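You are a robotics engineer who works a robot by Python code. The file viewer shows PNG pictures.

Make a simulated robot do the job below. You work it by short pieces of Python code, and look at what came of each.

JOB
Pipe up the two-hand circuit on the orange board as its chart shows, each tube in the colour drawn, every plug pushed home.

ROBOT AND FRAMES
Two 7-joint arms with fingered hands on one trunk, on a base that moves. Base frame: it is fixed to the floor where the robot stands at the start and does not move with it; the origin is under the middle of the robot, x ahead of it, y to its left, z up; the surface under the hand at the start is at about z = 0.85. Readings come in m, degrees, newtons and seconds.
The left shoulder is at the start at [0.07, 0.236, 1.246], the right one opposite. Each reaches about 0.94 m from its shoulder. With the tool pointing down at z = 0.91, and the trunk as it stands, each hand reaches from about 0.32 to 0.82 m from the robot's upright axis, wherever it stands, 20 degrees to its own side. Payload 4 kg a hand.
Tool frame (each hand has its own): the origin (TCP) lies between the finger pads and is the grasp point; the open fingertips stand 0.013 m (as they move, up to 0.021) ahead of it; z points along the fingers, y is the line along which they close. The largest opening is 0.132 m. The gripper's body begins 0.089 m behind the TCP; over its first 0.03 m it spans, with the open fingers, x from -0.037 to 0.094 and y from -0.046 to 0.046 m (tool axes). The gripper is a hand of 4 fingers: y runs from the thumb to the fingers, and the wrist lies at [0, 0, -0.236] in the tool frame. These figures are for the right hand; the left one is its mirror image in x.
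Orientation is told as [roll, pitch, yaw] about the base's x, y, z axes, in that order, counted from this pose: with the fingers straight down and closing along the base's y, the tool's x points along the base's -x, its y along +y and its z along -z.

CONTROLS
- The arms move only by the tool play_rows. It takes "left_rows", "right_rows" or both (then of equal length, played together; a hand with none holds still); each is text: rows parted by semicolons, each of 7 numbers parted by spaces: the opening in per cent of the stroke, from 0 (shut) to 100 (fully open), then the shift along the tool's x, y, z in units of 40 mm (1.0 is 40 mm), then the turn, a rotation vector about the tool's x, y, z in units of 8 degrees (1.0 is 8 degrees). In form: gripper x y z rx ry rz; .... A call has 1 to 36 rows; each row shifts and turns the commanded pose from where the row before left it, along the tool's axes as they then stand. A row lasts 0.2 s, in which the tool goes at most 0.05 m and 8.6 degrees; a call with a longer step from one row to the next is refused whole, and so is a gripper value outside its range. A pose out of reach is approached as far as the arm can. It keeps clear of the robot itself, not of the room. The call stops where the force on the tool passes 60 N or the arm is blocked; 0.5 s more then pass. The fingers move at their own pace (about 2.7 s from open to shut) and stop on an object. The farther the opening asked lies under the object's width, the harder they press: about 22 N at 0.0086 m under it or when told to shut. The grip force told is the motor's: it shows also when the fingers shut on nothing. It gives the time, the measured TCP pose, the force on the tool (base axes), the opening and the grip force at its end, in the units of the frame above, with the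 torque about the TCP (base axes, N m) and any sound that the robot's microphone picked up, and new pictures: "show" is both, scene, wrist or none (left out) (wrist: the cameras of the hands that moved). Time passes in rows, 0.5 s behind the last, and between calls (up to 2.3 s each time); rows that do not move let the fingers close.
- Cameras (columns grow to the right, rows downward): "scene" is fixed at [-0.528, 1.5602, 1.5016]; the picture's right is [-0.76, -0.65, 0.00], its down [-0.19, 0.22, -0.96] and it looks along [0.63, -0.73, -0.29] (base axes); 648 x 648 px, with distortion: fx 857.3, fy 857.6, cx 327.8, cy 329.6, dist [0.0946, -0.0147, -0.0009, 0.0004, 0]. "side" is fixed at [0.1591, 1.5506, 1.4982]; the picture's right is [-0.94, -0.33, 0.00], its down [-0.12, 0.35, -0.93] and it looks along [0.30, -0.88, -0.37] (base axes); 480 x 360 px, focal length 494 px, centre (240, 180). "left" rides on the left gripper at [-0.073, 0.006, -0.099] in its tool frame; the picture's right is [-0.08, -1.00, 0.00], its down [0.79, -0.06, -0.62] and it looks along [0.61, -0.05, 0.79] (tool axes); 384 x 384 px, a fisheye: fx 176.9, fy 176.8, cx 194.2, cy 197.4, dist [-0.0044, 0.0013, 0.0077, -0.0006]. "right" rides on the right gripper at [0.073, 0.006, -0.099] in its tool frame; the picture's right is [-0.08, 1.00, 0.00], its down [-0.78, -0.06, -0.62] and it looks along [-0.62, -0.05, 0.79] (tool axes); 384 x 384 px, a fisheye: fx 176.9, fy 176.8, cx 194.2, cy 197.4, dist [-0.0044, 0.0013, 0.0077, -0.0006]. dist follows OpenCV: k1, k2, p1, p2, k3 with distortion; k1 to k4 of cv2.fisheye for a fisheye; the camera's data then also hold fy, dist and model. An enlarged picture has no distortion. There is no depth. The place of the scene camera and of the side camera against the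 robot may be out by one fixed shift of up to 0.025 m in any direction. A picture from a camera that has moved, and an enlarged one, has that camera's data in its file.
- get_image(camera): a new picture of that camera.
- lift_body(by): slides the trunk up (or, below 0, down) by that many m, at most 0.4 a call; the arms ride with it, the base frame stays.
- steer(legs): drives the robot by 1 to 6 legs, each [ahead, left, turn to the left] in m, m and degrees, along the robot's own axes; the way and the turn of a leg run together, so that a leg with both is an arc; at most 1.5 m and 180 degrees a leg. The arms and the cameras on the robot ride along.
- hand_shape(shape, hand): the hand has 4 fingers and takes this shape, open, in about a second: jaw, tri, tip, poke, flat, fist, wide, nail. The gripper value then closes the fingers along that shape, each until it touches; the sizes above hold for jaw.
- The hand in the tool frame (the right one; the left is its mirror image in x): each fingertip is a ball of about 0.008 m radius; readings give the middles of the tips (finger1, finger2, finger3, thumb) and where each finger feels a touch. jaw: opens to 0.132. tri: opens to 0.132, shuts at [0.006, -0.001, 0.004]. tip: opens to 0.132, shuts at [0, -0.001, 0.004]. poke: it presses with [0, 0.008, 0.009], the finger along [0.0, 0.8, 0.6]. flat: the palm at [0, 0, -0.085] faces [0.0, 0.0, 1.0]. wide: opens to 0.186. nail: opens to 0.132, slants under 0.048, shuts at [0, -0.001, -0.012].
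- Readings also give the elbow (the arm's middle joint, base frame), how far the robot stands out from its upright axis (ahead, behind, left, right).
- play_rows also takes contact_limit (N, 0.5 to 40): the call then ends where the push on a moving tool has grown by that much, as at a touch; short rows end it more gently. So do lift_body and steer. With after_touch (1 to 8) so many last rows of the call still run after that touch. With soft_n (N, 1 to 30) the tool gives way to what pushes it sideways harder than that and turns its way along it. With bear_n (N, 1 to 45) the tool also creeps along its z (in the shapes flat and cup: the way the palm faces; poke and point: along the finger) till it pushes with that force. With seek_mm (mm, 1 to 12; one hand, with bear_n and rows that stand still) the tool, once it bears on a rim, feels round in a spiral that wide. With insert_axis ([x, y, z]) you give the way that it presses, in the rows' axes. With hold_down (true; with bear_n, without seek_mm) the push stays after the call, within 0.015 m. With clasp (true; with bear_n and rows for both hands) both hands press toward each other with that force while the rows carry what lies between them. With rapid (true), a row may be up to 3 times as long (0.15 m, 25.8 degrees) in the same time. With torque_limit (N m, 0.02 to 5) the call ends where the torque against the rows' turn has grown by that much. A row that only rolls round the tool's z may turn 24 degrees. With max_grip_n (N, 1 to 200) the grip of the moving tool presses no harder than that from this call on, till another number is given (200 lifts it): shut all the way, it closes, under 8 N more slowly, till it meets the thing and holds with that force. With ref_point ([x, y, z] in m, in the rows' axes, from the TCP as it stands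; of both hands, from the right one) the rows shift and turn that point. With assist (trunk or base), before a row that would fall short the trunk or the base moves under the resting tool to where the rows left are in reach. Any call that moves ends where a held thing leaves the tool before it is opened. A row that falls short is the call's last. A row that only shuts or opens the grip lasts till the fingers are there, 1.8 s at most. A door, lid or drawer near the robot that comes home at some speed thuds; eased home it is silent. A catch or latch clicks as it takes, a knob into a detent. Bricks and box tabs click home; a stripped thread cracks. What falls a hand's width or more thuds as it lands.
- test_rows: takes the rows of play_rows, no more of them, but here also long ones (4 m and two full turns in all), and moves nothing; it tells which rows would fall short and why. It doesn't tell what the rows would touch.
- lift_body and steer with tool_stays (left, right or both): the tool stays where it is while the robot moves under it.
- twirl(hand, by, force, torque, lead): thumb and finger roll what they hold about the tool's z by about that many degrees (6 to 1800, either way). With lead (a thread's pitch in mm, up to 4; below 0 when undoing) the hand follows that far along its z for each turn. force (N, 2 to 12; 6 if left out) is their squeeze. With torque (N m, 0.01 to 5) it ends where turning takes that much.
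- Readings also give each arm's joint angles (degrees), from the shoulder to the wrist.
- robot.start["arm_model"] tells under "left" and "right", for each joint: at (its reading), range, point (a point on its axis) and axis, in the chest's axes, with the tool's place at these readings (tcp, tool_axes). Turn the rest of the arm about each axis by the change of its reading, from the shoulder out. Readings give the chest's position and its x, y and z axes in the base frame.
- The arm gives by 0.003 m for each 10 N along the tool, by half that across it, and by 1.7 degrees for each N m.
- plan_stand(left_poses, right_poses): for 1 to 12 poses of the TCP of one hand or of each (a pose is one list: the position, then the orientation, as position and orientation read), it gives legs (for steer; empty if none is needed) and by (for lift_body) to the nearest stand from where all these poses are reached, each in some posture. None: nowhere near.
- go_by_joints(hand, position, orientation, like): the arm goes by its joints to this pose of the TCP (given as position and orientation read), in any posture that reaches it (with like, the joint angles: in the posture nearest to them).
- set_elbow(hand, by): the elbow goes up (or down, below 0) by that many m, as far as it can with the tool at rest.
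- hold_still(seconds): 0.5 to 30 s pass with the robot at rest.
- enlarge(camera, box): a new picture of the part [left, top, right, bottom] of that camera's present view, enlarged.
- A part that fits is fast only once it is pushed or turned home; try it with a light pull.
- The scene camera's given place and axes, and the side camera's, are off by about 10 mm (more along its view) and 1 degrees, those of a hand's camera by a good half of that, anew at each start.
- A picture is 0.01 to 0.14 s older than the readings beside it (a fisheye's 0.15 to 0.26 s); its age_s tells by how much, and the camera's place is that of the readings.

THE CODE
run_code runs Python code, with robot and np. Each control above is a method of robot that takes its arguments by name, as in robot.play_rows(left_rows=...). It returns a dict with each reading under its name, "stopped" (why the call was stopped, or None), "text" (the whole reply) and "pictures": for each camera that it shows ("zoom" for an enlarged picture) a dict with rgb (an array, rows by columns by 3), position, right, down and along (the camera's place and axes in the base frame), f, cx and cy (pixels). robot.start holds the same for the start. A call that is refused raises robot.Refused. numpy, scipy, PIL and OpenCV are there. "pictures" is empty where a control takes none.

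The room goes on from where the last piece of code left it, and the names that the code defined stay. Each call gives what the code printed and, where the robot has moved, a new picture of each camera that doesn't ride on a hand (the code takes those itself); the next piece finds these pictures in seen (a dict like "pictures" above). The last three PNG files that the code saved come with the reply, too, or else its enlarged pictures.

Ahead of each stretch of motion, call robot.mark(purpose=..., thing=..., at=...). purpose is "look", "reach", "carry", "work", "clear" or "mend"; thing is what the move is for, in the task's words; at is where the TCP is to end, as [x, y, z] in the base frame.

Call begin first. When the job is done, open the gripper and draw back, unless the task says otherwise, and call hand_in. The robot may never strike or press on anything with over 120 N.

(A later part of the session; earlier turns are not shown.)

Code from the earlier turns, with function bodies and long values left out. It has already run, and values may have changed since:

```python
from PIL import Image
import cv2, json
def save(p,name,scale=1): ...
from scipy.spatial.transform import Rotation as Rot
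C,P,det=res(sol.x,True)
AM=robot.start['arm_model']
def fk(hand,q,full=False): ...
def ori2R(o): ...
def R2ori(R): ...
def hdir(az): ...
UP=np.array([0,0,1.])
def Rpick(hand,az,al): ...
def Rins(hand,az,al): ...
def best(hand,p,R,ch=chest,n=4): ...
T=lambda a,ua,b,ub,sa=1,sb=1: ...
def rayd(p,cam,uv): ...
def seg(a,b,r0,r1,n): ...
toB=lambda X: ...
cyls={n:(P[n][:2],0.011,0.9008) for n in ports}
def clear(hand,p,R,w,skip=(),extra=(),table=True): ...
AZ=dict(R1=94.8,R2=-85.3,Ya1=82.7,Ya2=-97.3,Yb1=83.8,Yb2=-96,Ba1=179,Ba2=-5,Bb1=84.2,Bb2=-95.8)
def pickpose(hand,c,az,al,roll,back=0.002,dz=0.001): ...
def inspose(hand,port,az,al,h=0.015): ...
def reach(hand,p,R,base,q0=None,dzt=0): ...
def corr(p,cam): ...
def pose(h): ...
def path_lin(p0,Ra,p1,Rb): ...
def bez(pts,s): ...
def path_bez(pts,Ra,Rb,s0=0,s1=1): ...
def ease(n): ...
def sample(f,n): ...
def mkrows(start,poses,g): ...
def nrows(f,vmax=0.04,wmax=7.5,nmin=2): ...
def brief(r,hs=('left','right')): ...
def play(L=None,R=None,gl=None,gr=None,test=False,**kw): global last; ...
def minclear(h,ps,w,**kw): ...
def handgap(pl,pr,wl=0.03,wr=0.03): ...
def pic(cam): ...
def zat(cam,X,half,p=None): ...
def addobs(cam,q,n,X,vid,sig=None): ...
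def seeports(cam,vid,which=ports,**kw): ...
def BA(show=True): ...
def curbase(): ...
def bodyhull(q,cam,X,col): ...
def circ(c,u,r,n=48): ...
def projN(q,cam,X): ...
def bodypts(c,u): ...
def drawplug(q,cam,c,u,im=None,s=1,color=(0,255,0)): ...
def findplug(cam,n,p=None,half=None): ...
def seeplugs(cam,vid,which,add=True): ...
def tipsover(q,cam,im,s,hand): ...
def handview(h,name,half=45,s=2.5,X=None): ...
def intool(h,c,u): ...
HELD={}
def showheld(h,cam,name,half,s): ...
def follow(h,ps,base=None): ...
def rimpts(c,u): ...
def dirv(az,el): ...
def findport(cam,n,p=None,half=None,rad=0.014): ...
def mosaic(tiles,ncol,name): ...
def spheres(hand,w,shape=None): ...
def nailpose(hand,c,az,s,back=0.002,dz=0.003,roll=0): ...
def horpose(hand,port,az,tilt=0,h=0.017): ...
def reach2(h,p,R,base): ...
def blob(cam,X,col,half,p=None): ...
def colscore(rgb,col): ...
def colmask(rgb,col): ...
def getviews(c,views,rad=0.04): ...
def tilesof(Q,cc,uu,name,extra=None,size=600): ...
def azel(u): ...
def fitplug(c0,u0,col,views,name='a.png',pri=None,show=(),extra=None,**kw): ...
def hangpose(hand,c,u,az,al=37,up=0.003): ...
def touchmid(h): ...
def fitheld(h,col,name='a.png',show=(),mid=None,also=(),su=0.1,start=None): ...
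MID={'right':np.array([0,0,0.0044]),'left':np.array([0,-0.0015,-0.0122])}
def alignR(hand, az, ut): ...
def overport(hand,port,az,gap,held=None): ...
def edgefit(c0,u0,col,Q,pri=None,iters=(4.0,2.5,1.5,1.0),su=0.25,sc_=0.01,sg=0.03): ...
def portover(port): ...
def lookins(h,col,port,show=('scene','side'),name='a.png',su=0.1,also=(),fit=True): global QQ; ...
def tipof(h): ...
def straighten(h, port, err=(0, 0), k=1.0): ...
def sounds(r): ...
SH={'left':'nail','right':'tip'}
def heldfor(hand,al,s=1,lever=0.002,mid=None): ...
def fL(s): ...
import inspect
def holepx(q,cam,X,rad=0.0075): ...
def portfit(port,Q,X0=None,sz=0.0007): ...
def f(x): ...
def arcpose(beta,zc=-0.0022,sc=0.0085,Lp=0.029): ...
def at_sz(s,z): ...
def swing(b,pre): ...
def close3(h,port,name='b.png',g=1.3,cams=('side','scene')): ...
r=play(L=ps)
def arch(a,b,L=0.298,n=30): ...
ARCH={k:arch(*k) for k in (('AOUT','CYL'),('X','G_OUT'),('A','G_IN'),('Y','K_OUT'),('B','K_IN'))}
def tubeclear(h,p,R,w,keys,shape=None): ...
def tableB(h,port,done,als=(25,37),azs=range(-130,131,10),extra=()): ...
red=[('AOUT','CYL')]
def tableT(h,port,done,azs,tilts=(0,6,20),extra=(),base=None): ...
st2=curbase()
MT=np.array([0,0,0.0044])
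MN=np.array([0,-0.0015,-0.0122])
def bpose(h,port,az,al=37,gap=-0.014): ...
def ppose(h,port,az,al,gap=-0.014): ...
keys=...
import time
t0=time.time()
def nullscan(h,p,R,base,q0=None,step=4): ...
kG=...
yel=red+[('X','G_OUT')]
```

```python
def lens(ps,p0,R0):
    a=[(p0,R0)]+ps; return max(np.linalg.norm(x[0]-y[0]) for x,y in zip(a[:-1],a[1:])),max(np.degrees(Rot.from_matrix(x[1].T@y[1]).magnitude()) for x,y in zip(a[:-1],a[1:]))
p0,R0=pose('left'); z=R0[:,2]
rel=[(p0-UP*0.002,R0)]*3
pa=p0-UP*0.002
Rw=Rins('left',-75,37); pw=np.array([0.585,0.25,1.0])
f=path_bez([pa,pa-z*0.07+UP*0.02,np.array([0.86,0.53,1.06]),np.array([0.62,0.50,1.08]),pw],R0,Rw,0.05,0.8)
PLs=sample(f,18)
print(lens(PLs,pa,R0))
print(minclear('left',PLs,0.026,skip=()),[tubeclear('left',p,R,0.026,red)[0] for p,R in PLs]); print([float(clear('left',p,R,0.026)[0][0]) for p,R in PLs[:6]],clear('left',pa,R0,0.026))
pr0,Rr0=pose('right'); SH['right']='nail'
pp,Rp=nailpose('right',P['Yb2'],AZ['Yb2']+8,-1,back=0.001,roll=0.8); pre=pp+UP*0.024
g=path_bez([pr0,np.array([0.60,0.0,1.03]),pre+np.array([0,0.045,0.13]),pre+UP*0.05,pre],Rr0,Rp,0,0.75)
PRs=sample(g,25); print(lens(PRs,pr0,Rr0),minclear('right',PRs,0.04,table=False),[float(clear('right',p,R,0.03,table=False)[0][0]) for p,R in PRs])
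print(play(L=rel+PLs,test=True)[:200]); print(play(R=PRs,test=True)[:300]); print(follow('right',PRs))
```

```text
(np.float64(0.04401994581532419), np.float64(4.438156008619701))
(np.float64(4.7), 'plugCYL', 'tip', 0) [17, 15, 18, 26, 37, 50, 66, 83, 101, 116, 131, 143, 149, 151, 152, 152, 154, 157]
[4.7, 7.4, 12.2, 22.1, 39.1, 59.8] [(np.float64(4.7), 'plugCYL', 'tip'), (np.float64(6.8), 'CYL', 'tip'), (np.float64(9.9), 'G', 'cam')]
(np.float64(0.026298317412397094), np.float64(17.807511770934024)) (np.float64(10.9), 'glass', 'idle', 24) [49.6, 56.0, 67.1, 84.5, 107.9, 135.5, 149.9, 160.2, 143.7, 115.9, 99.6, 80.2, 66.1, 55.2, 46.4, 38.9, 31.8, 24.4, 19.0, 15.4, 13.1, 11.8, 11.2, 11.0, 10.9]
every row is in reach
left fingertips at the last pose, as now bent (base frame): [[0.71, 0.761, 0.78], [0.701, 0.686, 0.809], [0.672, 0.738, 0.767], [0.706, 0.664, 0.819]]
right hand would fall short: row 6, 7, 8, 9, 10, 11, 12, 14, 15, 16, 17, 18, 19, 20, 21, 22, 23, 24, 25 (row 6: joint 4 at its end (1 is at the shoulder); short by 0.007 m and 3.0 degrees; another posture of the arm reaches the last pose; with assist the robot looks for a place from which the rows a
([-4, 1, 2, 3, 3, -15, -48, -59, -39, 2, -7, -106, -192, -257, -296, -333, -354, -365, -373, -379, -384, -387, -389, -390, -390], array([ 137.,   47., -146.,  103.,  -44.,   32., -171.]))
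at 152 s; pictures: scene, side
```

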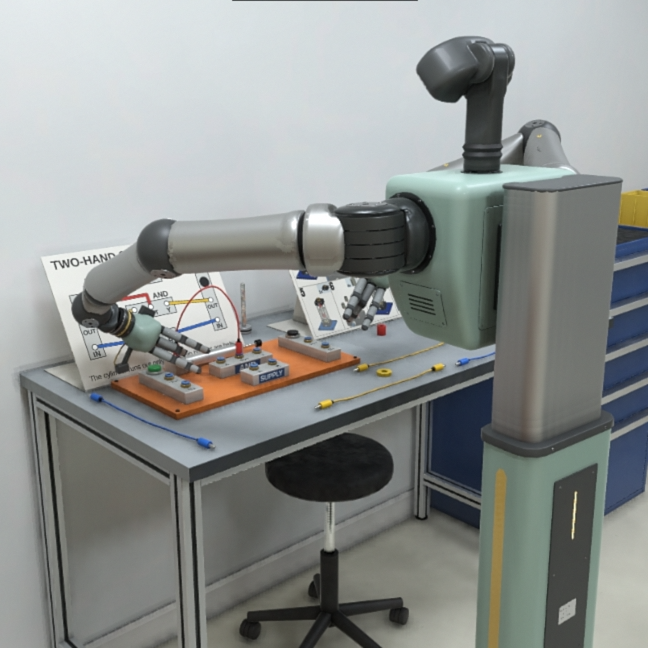

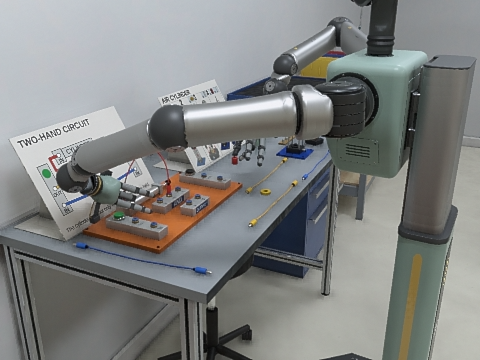

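```python
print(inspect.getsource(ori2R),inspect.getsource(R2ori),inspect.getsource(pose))
import types,dis
used=set()
def gl(code):
    for i in dis.get_instructions(code):
        if i.opname in('LOAD_GLOBAL',): used.add(i.argval)
    for c in code.co_consts:
        if isinstance(c,types.CodeType): gl(c)
for n,v in list(globals().items()):
    if isinstance(v,types.FunctionType) and v.__globals__ is globals(): gl(v.__code__)
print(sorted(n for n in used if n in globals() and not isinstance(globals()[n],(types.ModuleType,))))
print(R0)
```

```text
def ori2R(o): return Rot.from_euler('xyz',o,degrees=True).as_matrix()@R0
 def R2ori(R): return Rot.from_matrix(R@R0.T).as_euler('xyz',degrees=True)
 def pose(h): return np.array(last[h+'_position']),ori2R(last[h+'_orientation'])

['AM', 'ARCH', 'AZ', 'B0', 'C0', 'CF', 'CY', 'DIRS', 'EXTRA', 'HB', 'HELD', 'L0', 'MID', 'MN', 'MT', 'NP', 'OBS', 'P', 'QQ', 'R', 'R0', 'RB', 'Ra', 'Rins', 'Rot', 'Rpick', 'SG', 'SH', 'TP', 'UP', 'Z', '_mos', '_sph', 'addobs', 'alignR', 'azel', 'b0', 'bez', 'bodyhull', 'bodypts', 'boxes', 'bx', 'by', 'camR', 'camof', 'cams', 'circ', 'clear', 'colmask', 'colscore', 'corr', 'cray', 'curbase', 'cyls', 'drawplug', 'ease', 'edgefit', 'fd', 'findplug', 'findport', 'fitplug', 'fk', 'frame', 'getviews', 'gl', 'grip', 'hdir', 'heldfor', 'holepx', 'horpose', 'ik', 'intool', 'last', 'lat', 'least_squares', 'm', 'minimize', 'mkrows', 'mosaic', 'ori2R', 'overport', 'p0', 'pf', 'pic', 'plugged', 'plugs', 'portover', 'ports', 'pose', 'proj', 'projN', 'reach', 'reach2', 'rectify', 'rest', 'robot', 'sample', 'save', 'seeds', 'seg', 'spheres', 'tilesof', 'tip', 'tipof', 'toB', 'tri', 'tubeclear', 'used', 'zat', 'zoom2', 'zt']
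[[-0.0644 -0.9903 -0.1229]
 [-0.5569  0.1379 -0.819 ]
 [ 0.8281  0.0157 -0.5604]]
at 152 s; pictures: none, as the robot has not moved
```

```python
R0=np.diag([-1.,1,-1]); R0_ORI=np.diag([-1.,1,-1])
def ori2R(o): return Rot.from_euler('xyz',o,degrees=True).as_matrix()@R0_ORI
def R2ori(R): return Rot.from_matrix(R@R0_ORI.T).as_euler('xyz',degrees=True)
for n,v in list(globals().items()):
    if isinstance(v,types.FunctionType) and v.__globals__ is globals():
        used=set(); gl(v.__code__); s_=used&{'C0','L0','tip','m','R','Ra','b0','p0','fd','lat','Z','R0'}
        if s_: print(n,s_)
pl0,Rl0=pose('left'); pa=pl0-UP*0.002; rel=[(pa,Rl0)]*3
PLs=sample(path_bez([pa,pa-Rl0[:,2]*0.07+UP*0.02,np.array([0.86,0.53,1.06]),np.array([0.62,0.50,1.08]),pw],Rl0,Rw,0.05,0.8),18)
pr0,Rr0=pose('right')
PRs=sample(path_bez([pr0,np.array([0.62,0.0,1.01]),pre+np.array([0,0.045,0.13]),pre+UP*0.05,pre],Rr0,Rp,0,0.85),29)
print(lens(PLs,pa,Rl0),lens(PRs,pr0,Rr0),[float(clear('right',p,R,0.03,table=False)[0][0]) for p,R in PRs])
print(play(L=rel+PLs,test=True)[:200]); print(play(R=PRs,test=True)[:300]); print(follow('right',PRs))
```

```text
T {'Z'}
fL {'Ra', 'p0'}
arcpose {'R', 'tip', 'lat', 'fd', 'm'}
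at_sz {'p0', 'fd', 'C0', 'lat'}
swing {'R', 'C0', 'L0', 'b0', 'fd'}
(np.float64(0.04401994581532419), np.float64(4.438156008619701)) (np.float64(0.022710024003029454), np.float64(10.916825064637287)) [96.2, 101.1, 107.0, 113.1, 118.2, 122.2, 126.4, 130.6, 134.7, 139.8, 146.4, 143.4, 127.2, 114.5, 105.0, 98.1, 91.3, 77.6, 54.8, 37.7, 26.3, 19.4, 15.8, 13.7, 12.3, 11.5, 11.1, 10.9, 10.9]
every row is in reach
left fingertips at the last pose, as now bent (base frame): [[0.496, 0.246, 0.986], [0.573, 0.255, 1.009], [0.514, 0.211, 1.011], [0.597, 0.262, 1.01]]
every row is in reach
right fingertips at the last pose, as now bent (base frame): [[0.669, -0.198, 0.886], [0.591, -0.224, 0.867], [0.669, -0.244, 0.885], [0.543, -0.226, 0.868]]
([15, 15, 15, 14, 14, 13, 13, 12, 12, 13, 13, 11, 9, 7, 5, 4, 4, 3, 3, 4, 4, 4, 5, 5, 6, 6, 7, 7, 7], array([  95.,   69., -107.,   99.,  -77.,   -1.,  109.]))
at 152 s; pictures: scene, side
```

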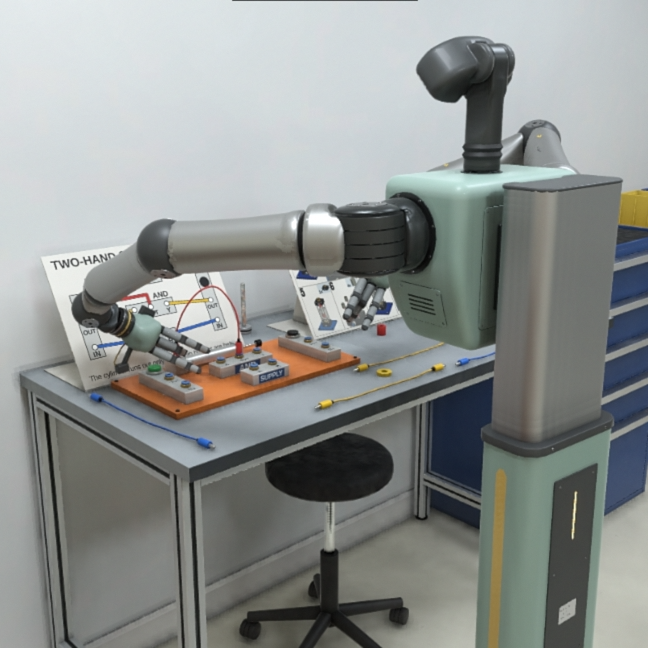

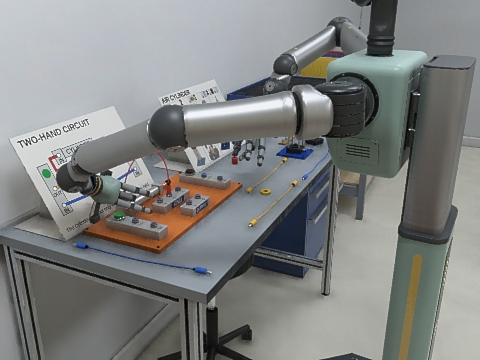

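```python
def smooth(f,v=0.036,w=7.8,ramp=3,n=None,rampend=None):
    ss=np.linspace(0,1,300); ps=[f(s) for s in ss]
    d=np.array([max(np.linalg.norm(a[0]-b[0])/v,np.degrees(Rot.from_matrix(a[1].T@b[1]).magnitude())/w) for a,b in zip(ps[:-1],ps[1:])])+1e-9
    cum=np.r_[0,np.cumsum(d)]; re=ramp if rampend is None else rampend
    def prof(n): k=np.arange(n)+0.5; return np.minimum(1,np.minimum(k/max(ramp,1e-6),(n-k)/max(re,1e-6)))
    if n is None:
        n=2
        while prof(n).sum()<cum[-1]: n+=1
    t=np.cumsum(prof(n)); t*=cum[-1]/t[-1]
    return [f(s) for s in np.interp(t,cum,ss)]
robot.mark(purpose='clear',thing='red plug in CYLINDER IN',at=[float(v) for v in pw])
r=play(L=[(pa,Rl0),(pa,Rl0)],gl=[0,19]); brief(r,('left',)); print(r['left_touch'])
if r['left_width']>0.02:
    pl1,Rl1=pose('left')
    PLs=smooth(path_bez([pl1,pl1-Rl1[:,2]*0.07+UP*0.02,np.array([0.86,0.53,1.06]),np.array([0.62,0.50,1.08]),pw],Rl1,Rw,0.05,0.8),ramp=5,rampend=3)
    r=play(L=PLs,gl=19); brief(r,('left',)); print(sounds(r))
    save(zat('side',(P['CYL']+P['AOUT'])/2+UP*0.05,45),'a.png',2)
```

```text
stopped: None t 154.2 {}
left ('position', [0.8853, 0.3971, 0.9064]) ('orientation', [1.4, 56.0, 83.2]) ('force', [0.5, 0.0, 0.1]) ('width', 0.0264) ('finger_force', 0.1) ('joint angles', [86.7, 37.8, -121.4, 48.4, -18.5, 68.4, -37.7])
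Traceback (most recent call last):
  File "code98", line 12, in <module>
    r=play(L=[(pa,Rl0),(pa,Rl0)],gl=[0,19]); brief(r,('left',)); print(r['left_touch'])
                                                                       ~^^^^^^^^^^^^^^
KeyError: 'left_touch'
at 154 s; pictures: scene, side
```

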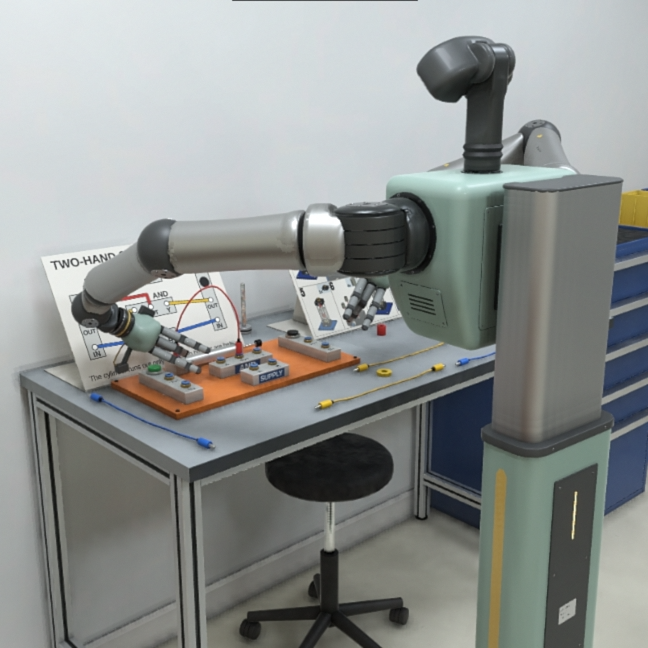

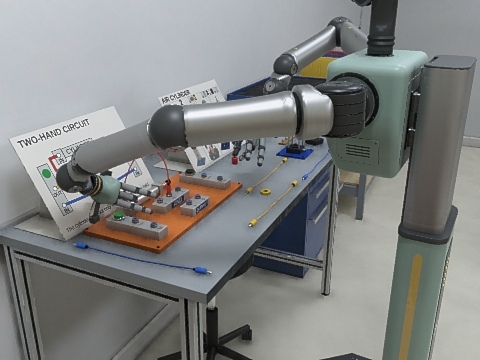

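```python
pl1,Rl1=pose('left')
PLs=smooth(path_bez([pl1,pl1-Rl1[:,2]*0.07+UP*0.02,np.array([0.86,0.53,1.06]),np.array([0.62,0.50,1.08]),pw],Rl1,Rw,0.05,0.8),ramp=5,rampend=3)
r=play(L=PLs,gl=19); brief(r,('left',)); print(sounds(r))
save(zat('side',(P['CYL']+P['AOUT'])/2+UP*0.06,42),'a.png',2)
```

```text
stopped: None t 158.5 {}
left ('position', [0.5843, 0.2497, 0.9997]) ('orientation', [0.0, 37.0, 105.2]) ('force', [-0.1, -0.1, -0.4]) ('width', 0.026) ('finger_force', 0.0) ('joint angles', [113.0, 49.7, -114.1, 141.2, -40.7, -10.7, 22.2])
[]
at 158 s; pictures: scene, side, a.png
```

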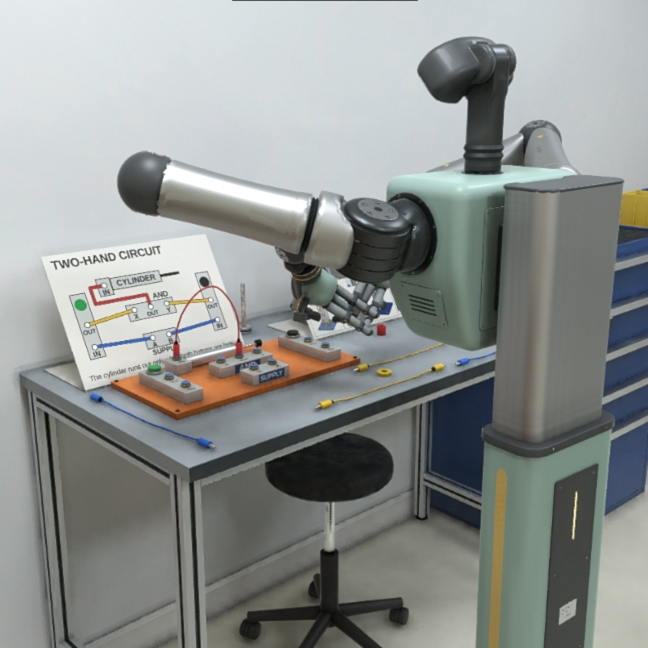

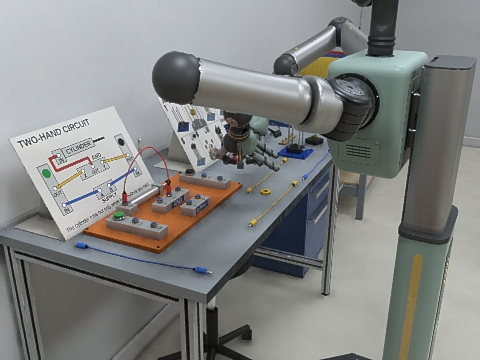

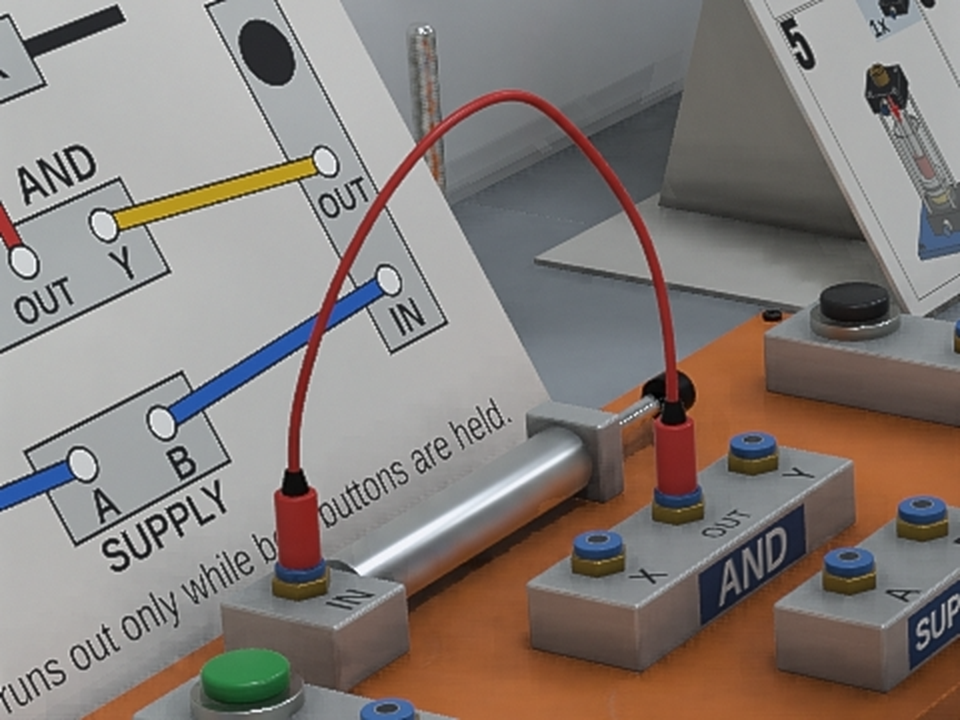

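```python
SH['right']='tip'; print(handgap(pose('left'),pose('right'),0.03,0.13)); 
q=zat('side',(P['CYL']+P['AOUT'])/2+UP*0.06,42); im=cv2.resize(q['rgb'],None,fx=2,fy=2,interpolation=cv2.INTER_CUBIC); U=(projN(q,'side',ARCH[red[0]])+0.5)*2-0.5; cv2.polylines(im,[(U*16).astype(np.int32)],False,(0,255,0),1,cv2.LINE_AA,4); Image.fromarray(im).save('a.png')
pr0,Rr0=pose('right'); pre=pp+UP*0.06
PRs=smooth(path_bez([pr0,np.array([0.65,0.0,0.99]),pre+np.array([0.01,0.06,0.07]),pre+UP*0.02,pre],Rr0,Rp,0,0.92),ramp=2,rampend=4); PRs+=[PRs[-1]]*2
SH['right']='nail'
print(len(PRs),min(handgap(pose('left'),x,0.03,0.1) for x in PRs),minclear('right',PRs,0.04,table=False),play(R=PRs,test=True)[:200])
```

```text
(45, 'tip', 'idle')
23 (54, 'tip', 'idle') (np.float64(10.9), 'glass', 'idle', 20) every row is in reach
right fingertips at the last pose, as now bent (base frame): [[0.669, -0.198, 0.921], [0.591, -0.224, 0.903], [0.67, -0.244, 0.92], [0.543, -0.225, 0.903]]
at 158 s; pictures: scene, side, a.png
```

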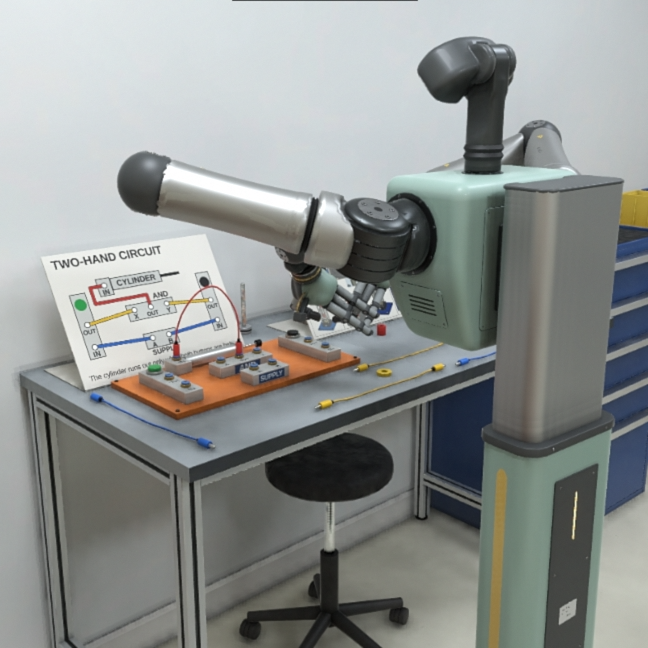

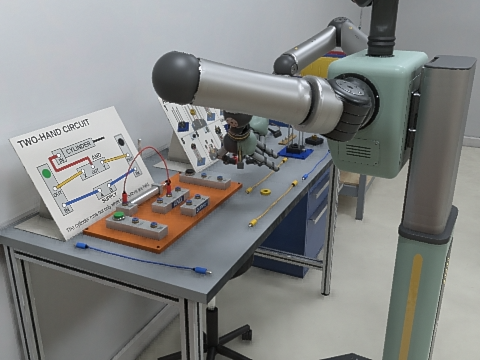

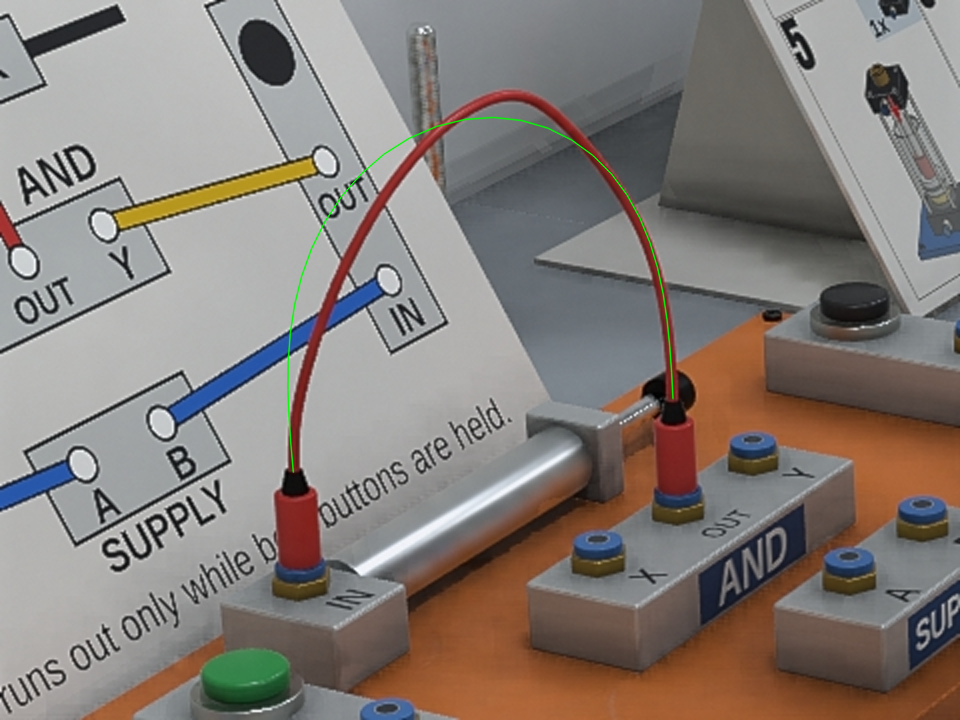

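```python
robot.mark(purpose='reach',thing='yellow tube plug',at=[float(v) for v in pp])
last=robot.hand_shape(shape='nail',hand='right'); MID['right']=np.array([0,-0.0005,-0.0120])
r=play(R=PRs,gr=18); brief(r,('right',)); print(sounds(r),r['right_fingertips'])
o=findplug('right','Yb2'); print(o[0],o[1],o[4],o[5],P['Yb2'],AZ['Yb2'])
im=cv2.resize(pic('right')['rgb'],(960,960),interpolation=cv2.INTER_CUBIC); mosaic([im,cv2.resize(o[3],(960,960))[:,:930]],2,'a.png') if False else None
Image.fromarray(np.hstack([im,cv2.resize(o[3],(930,960))])).save('a.png')
```

```text
stopped: None t 164.7 {}
right ('position', [0.5695, -0.2249, 0.9075]) ('orientation', [0.8, 0.0, -88.2]) ('force', [-0.1, 0.2, -0.5]) ('width', 0.0227) ('finger_force', 0.0) ('joint angles', [114.5, 67.0, -125.4, 103.7, -74.7, 5.6, 112.7])
[] [[0.023, 0.1, -0.01], [0.0001, 0.0193, -0.0101], [-0.0235, 0.0995, -0.0099], [0.0003, -0.0214, -0.0119]]
[ 0.5661 -0.2238  0.8578] -96.47495431914096 1.917311168331479 -0.6205698081277067 [ 0.5664 -0.2268  0.8578] -96
at 165 s; pictures: scene, side, a.png
```

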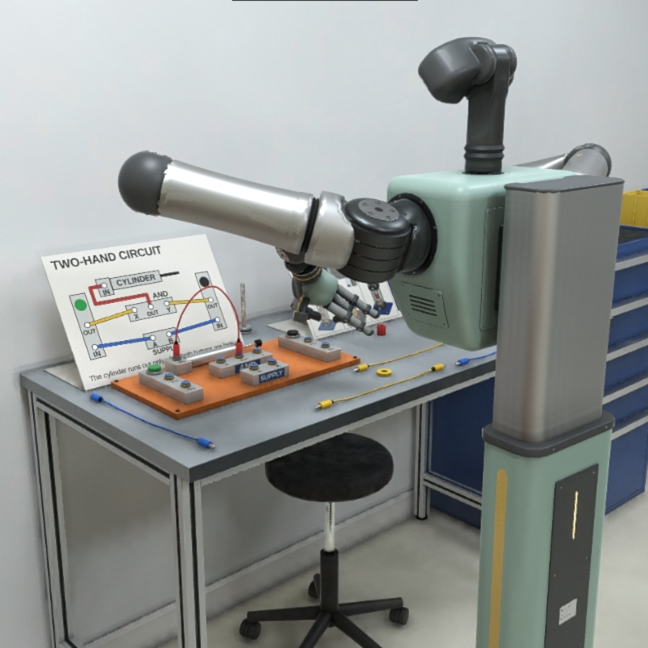

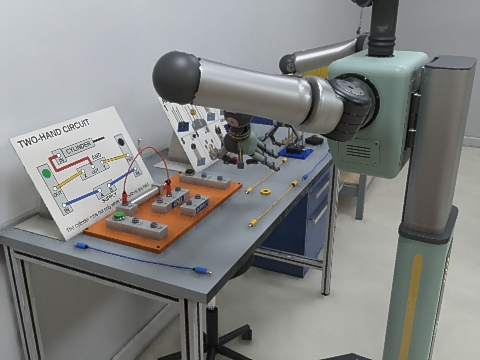

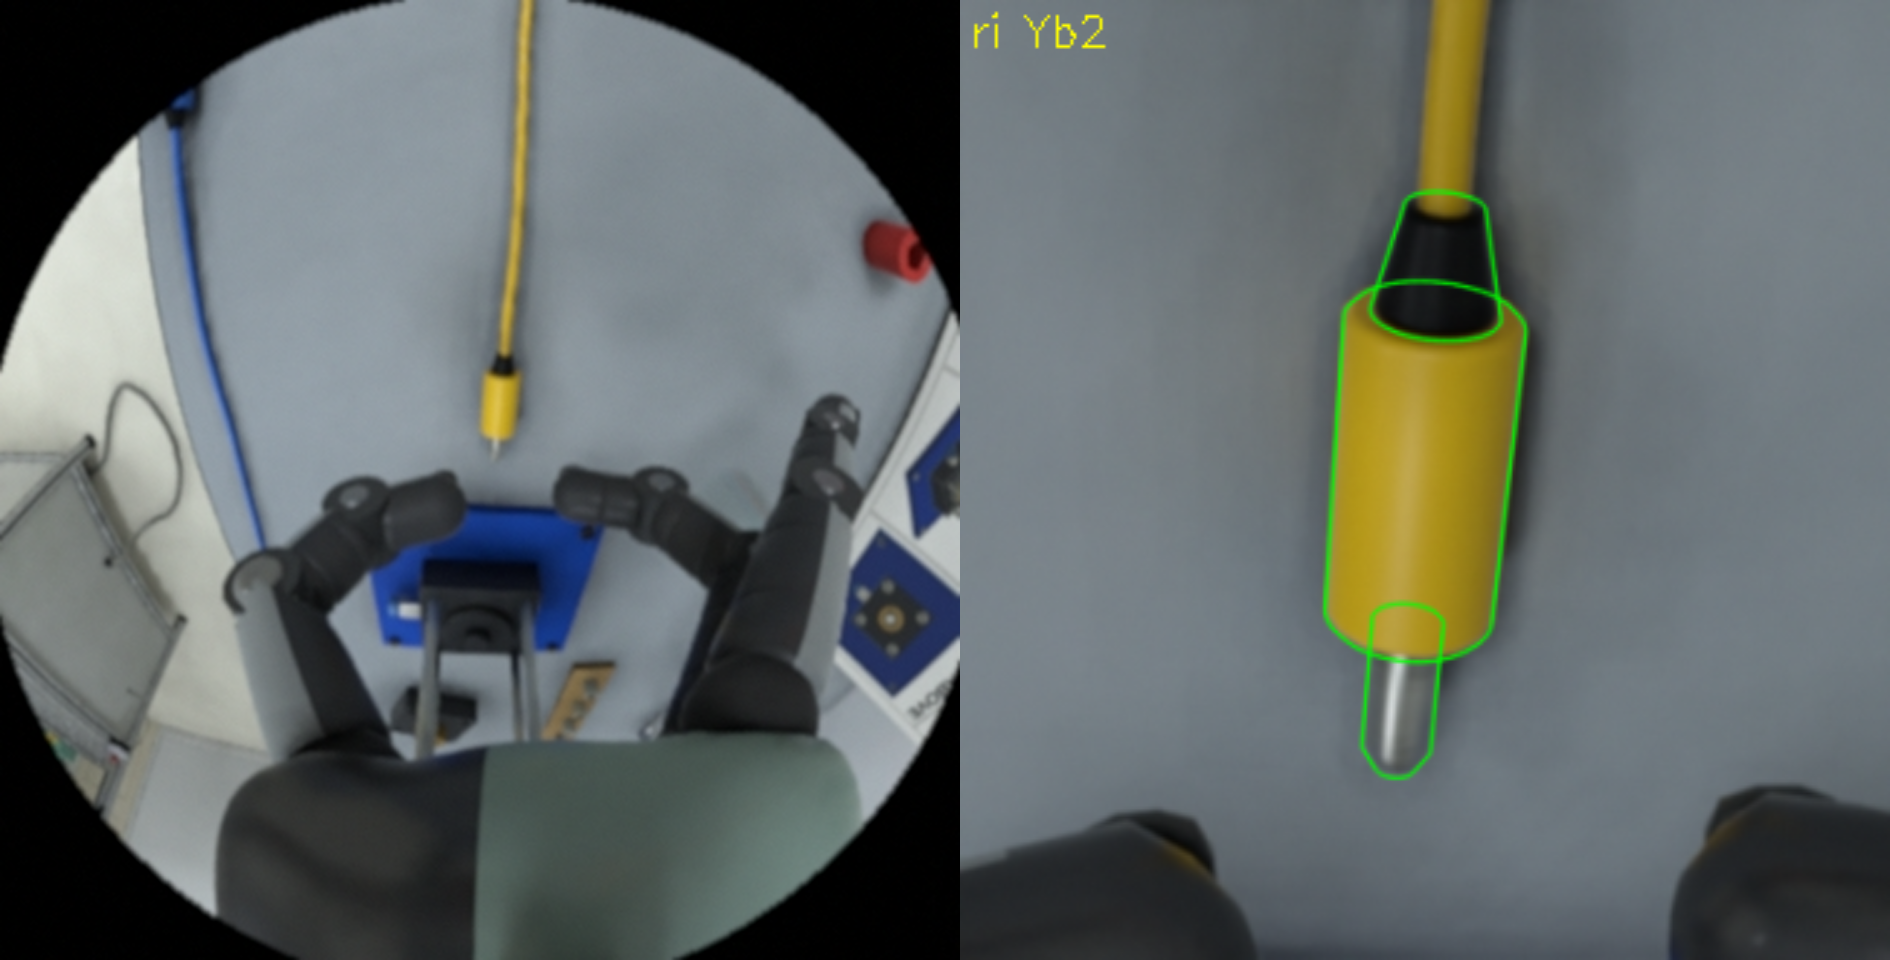

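```python
P['Yb2']=o[0]; AZ['Yb2']=o[1]
pg,Rg=nailpose('right',P['Yb2'],AZ['Yb2']+7,-1,back=0.002,roll=0.8); pr0,Rr0=pose('right')
ps=smooth(path_bez([pr0,pg+UP*0.03,pg+UP*0.008],Rr0,Rg),v=0.014,ramp=2,rampend=3); ps+=[ps[-1]]*2
r=play(R=ps); brief(r,('right',))
o=findplug('right','Yb2'); c=o[0]; p,R=pose('right'); print(c,o[1],'plug in tool',(R.T@(c-p)*1000).round(1),pg)
q=zat('right',p+R@MID['right'],40); im=cv2.resize(q['rgb'],None,fx=2,fy=2,interpolation=cv2.INTER_CUBIC); tipsover(q,'right',im,2,'right'); Image.fromarray(im).save('a.png')
```

```text
stopped: None t 166.6 {}
right ('position', [0.5661, -0.2214, 0.8583]) ('orientation', [1.1, 0.3, -89.2]) ('force', [-0.4, 0.6, -0.6]) ('width', 0.0227) ('finger_force', 0.0) ('joint angles', [107.2, 66.3, -125.9, 102.1, -67.9, 2.3, 113.4])
[ 0.5644 -0.2256  0.8578] -96.4339333451445 plug in tool [-4.1 -1.7  0.5] [ 0.5673 -0.2218  0.8488]
at 167 s; pictures: scene, side, a.png
```

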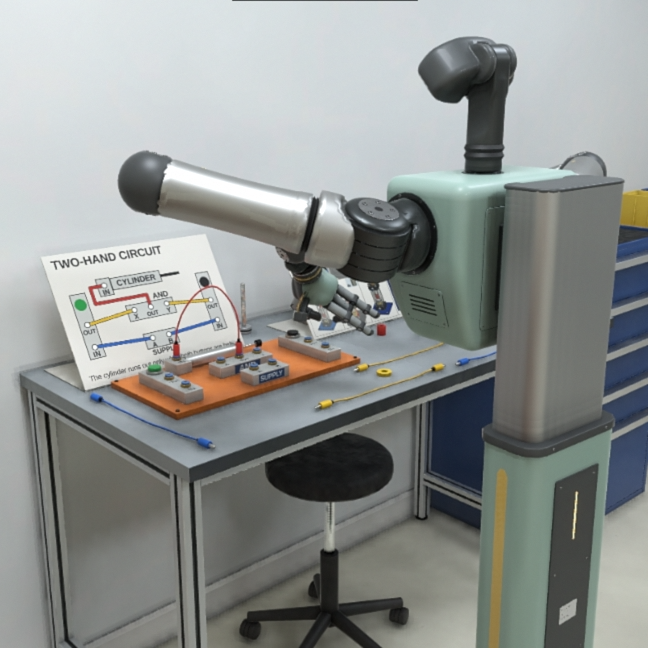

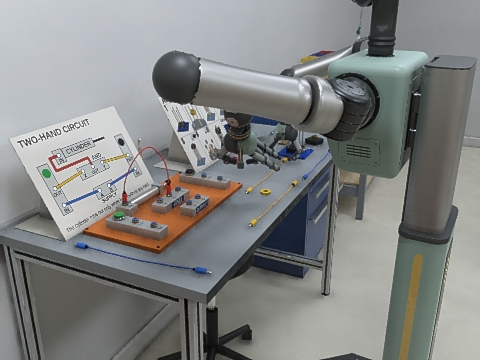

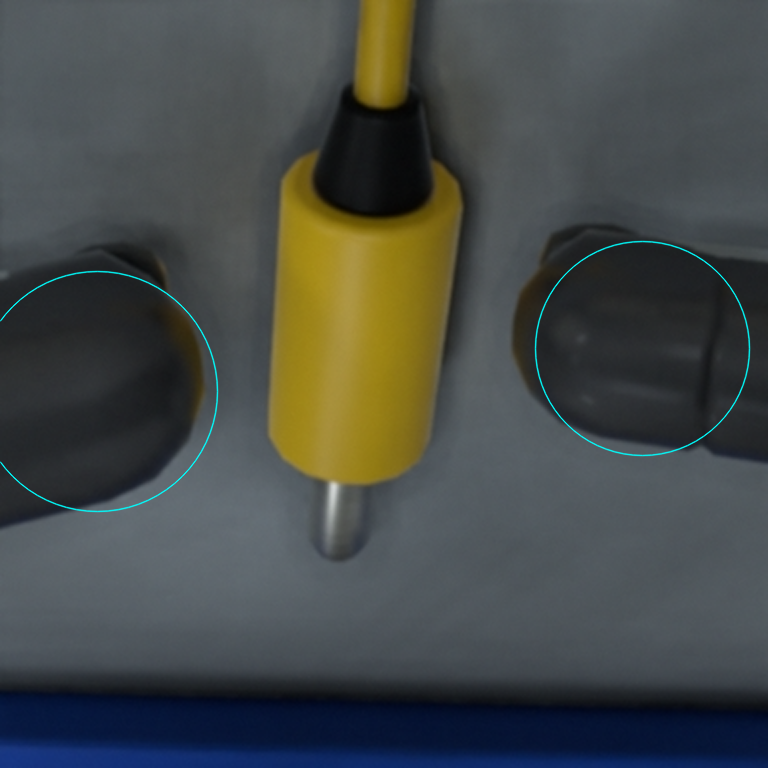

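```python
pr0,Rr0=pose('right'); a=pr0-Rr0[:,0]*0.0015+Rr0[:,1]*0.0003
ps=[(a-UP*z/1000,Rr0) for z in (3,5.5,7.5,9,10.5,12,13.5,15)]
r=play(R=ps,contact_limit=2.5); brief(r,('right',)); print(r.get('right_touch'))
p,R=pose('right')
assert r['stopped'] and p[2]<0.853
r=play(R=[(p,R)]*3,bear_n=3); brief(r,('right',)); print(r.get('right_touch'))
p,R=pose('right')
r=play(R=[(p,R)]*3,gr=0,bear_n=3,max_grip_n=5); brief(r,('right',)); print(r.get('right_touch'),r['right_fingertips'])
q=zat('right',p+R@MID['right'],40); save(q,'a.png',2)
```

```text
stopped: stopped in row 7 (right hand): the force on the tool changed by as much as was asked; the commanded pose now lies on the row's line, as far along as the tool got t 168.5 {}
right ('position', [0.5667, -0.223, 0.8468]) ('orientation', [1.0, 0.3, -89.2]) ('force', [-0.1, -0.8, 1.1]) ('width', 0.0228) ('finger_force', 0.1) ('joint angles', [105.8, 65.9, -125.9, 101.3, -66.7, 1.9, 113.0])
[None, None, None, [0.0, -0.0216, -0.0029]]
stopped: None t 169.6 {}
right ('position', [0.5665, -0.2231, 0.8469]) ('orientation', [1.1, 0.3, -89.2]) ('force', [0.9, -0.2, 2.7]) ('width', 0.0244) ('finger_force', 0.1) ('joint angles', [105.7, 66.0, -125.8, 101.4, -66.6, 1.8, 113.0])
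[None, [-0.0036, 0.0145, -0.0029], None, [-0.0002, -0.022, -0.0038]]
stopped: None t 170.7 {}
right ('position', [0.5668, -0.224, 0.8453]) ('orientation', [1.1, 0.3, -89.2]) ('force', [-0.1, -0.6, 3.9]) ('width', 0.0124) ('finger_force', 5.6) ('joint angles', [105.6, 66.0, -125.8, 101.3, -66.5, 1.8, 113.0])
[[0.0232, 0.0978, -0.0019], [0.0013, 0.005, -0.0113], [-0.0232, 0.0991, -0.002], [0.0005, -0.0131, -0.0071]] [[0.0228, 0.0989, -0.0087], [0.0005, 0.0116, -0.0117], [-0.0226, 0.0995, -0.0083], [0.0007, -0.0168, -0.0132]]
at 171 s; pictures: scene, side, a.png
```

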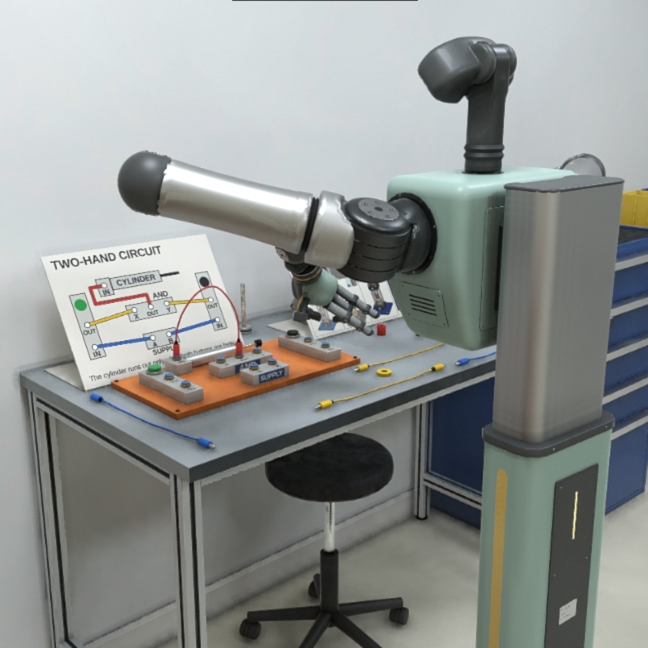

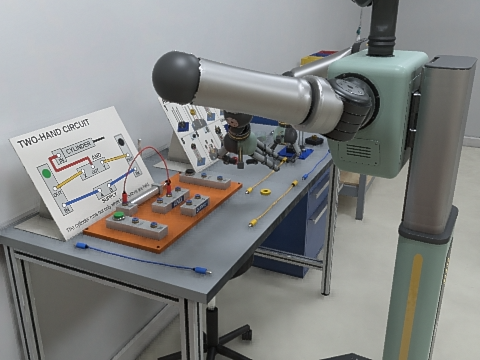

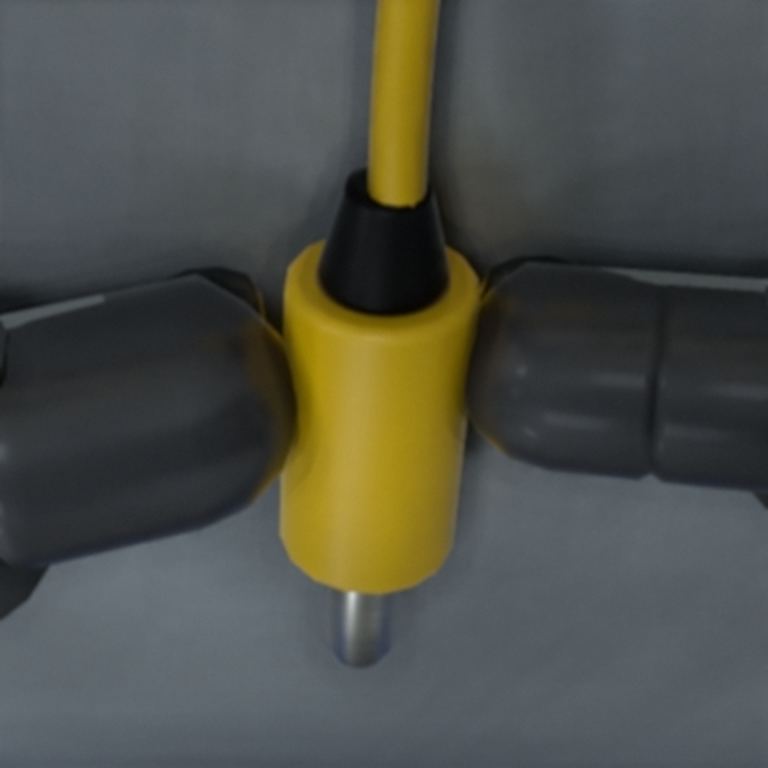

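```python
p,R=pose('right')
robot.mark(purpose='carry',thing='yellow tube',at=[0.585,0.02,1.13])
r=play(R=[(p+UP*z/1000,R) for z in (6,14,22,30)]); brief(r,('right',)); print(r.get('right_touch'))
p,R=pose('right')
Rh=Rpick('right',78,52); ph=np.array([0.585,0.015,1.085])
f1=path_bez([p,p+np.array([0,0.01,0.09]),np.array([0.575,-0.13,1.065]),ph],R,Rh,0.1,1.0)
PR=smooth(f1,v=0.02,ramp=2,rampend=3)
cone=P['Yb1']-hdir(AZ['Yb1'])*0.021
print(len(PR),[round(np.linalg.norm(a+b@(MID['right']+[0.019,0,0])-cone),3) for a,b in PR]); print(minclear('right',PR,0.014,table=False),min(handgap(pose('left'),x,0.03,0.014) for x in PR))
print(play(R=PR+[(ph+UP*0.03,Rh),(ph+UP*0.06,Rh)],test=True)[:300],follow('right',PR))
HELD['right']=heldfor('right',90,s=-1); c,u,Q=fitheld('right','Y',su=0.08)
```

```text
stopped: None t 172.2 {}
right ('position', [0.567, -0.2223, 0.8772]) ('orientation', [0.8, 0.1, -89.2]) ('force', [-1.1, -0.5, -0.3]) ('width', 0.0096) ('finger_force', 4.9) ('joint angles', [108.8, 66.9, -123.9, 102.8, -71.4, 3.1, 113.6])
[None, [0.0001, 0.0053, -0.0102], None, [-0.001, -0.0089, -0.0109]]
20 [np.float64(0.296), np.float64(0.295), np.float64(0.294), np.float64(0.292), np.float64(0.291), np.float64(0.289), np.float64(0.287), np.float64(0.285), np.float64(0.283), np.float64(0.281), np.float64(0.278), np.float64(0.276), np.float64(0.273), np.float64(0.27), np.float64(0.267), np.float64(0.264), np.float64(0.262), np.float64(0.259), np.float64(0.258), np.float64(0.258)]
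(np.float64(13.1), 'glass', 'idle', 0) (205, 'idle', 'act')
every row is in reach
right fingertips at the last pose, as now bent (base frame): [[0.674, 0.015, 1.158], [0.595, 0.006, 1.152], [0.666, -0.021, 1.13], [0.567, 0.011, 1.153]] ([7, 5, 4, 3, 2, 2, 2, 2, 2, 3, 4, 5, 7, 9, 11, 13, 14, 15, 16, 16], array([101.,  71., -86., 119., -67.,  32., 153.]))
plug [ 0.5644 -0.2253  0.8894] az -94.3 el 3.6 [70, array([-0.033])] med 0.04
held right [ -3.   -2.5 -12.2] [-0.994 -0.087 -0.066] alpha 93.8 skew -5.0
at 172 s; pictures: scene, side, a.png
```

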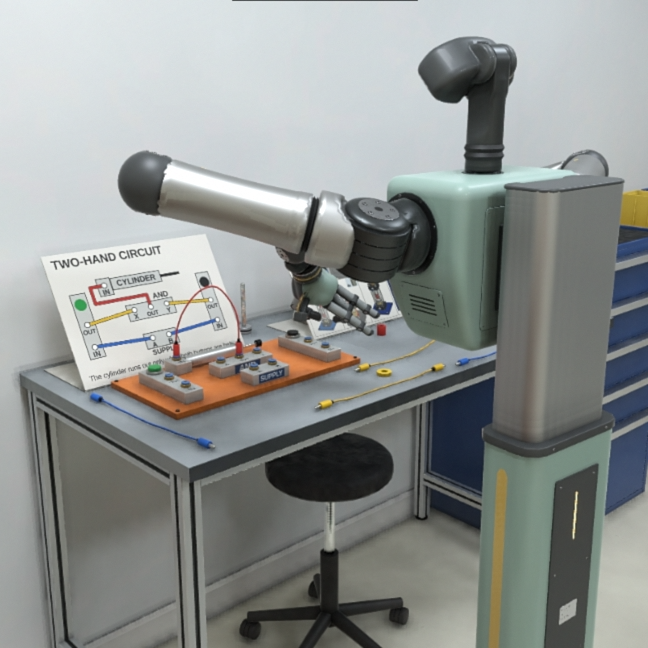

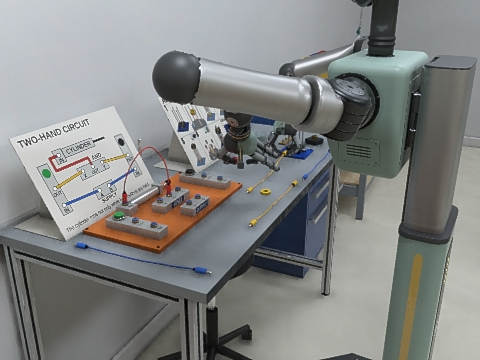

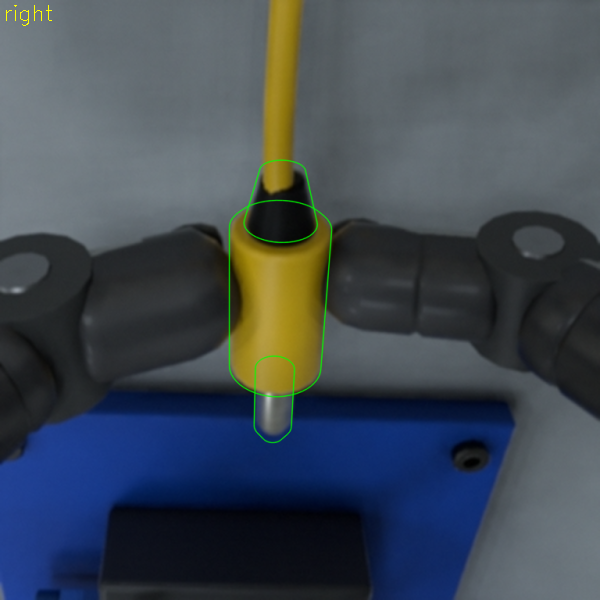

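```python
p,R=pose('right')
ph2=ph+np.array([0.002,0.012,0.03])
PR=smooth(path_bez([p,p+np.array([0,0.01,0.09]),np.array([0.578,-0.10,1.06]),ph],R,Rh,0.1,1.0),v=0.02,ramp=2,rampend=2)
PR+=[(ph+(ph2-ph)*k/6,Rh) for k in range(1,7)]+[(ph2+UP*0.006*k,Rh) for k in range(1,7)]+[(ph2+UP*0.036,Rh)]*2
r=play(R=PR,max_grip_n=12); brief(r,('right',)); print(sounds(r),r.get('right_touch'))
Image.fromarray(np.hstack([cv2.resize(pic(h)['rgb'],(900,900),interpolation=cv2.INTER_CUBIC) for h in ('left','right')])).save('a.png')
```

```text
stopped: None t 178.9 {}
right ('position', [0.5872, 0.0281, 1.151]) ('orientation', [0.3, 37.9, -102.0]) ('force', [-0.1, -0.6, -0.2]) ('width', 0.0077) ('finger_force', 12.1) ('joint angles', [123.1, 67.5, -100.0, 119.2, -64.1, 39.9, 160.5])
[] [None, [0.0005, 0.0049, -0.0101], None, [-0.0016, -0.0092, -0.0106]]
at 180 s; pictures: scene, side, a.png
```

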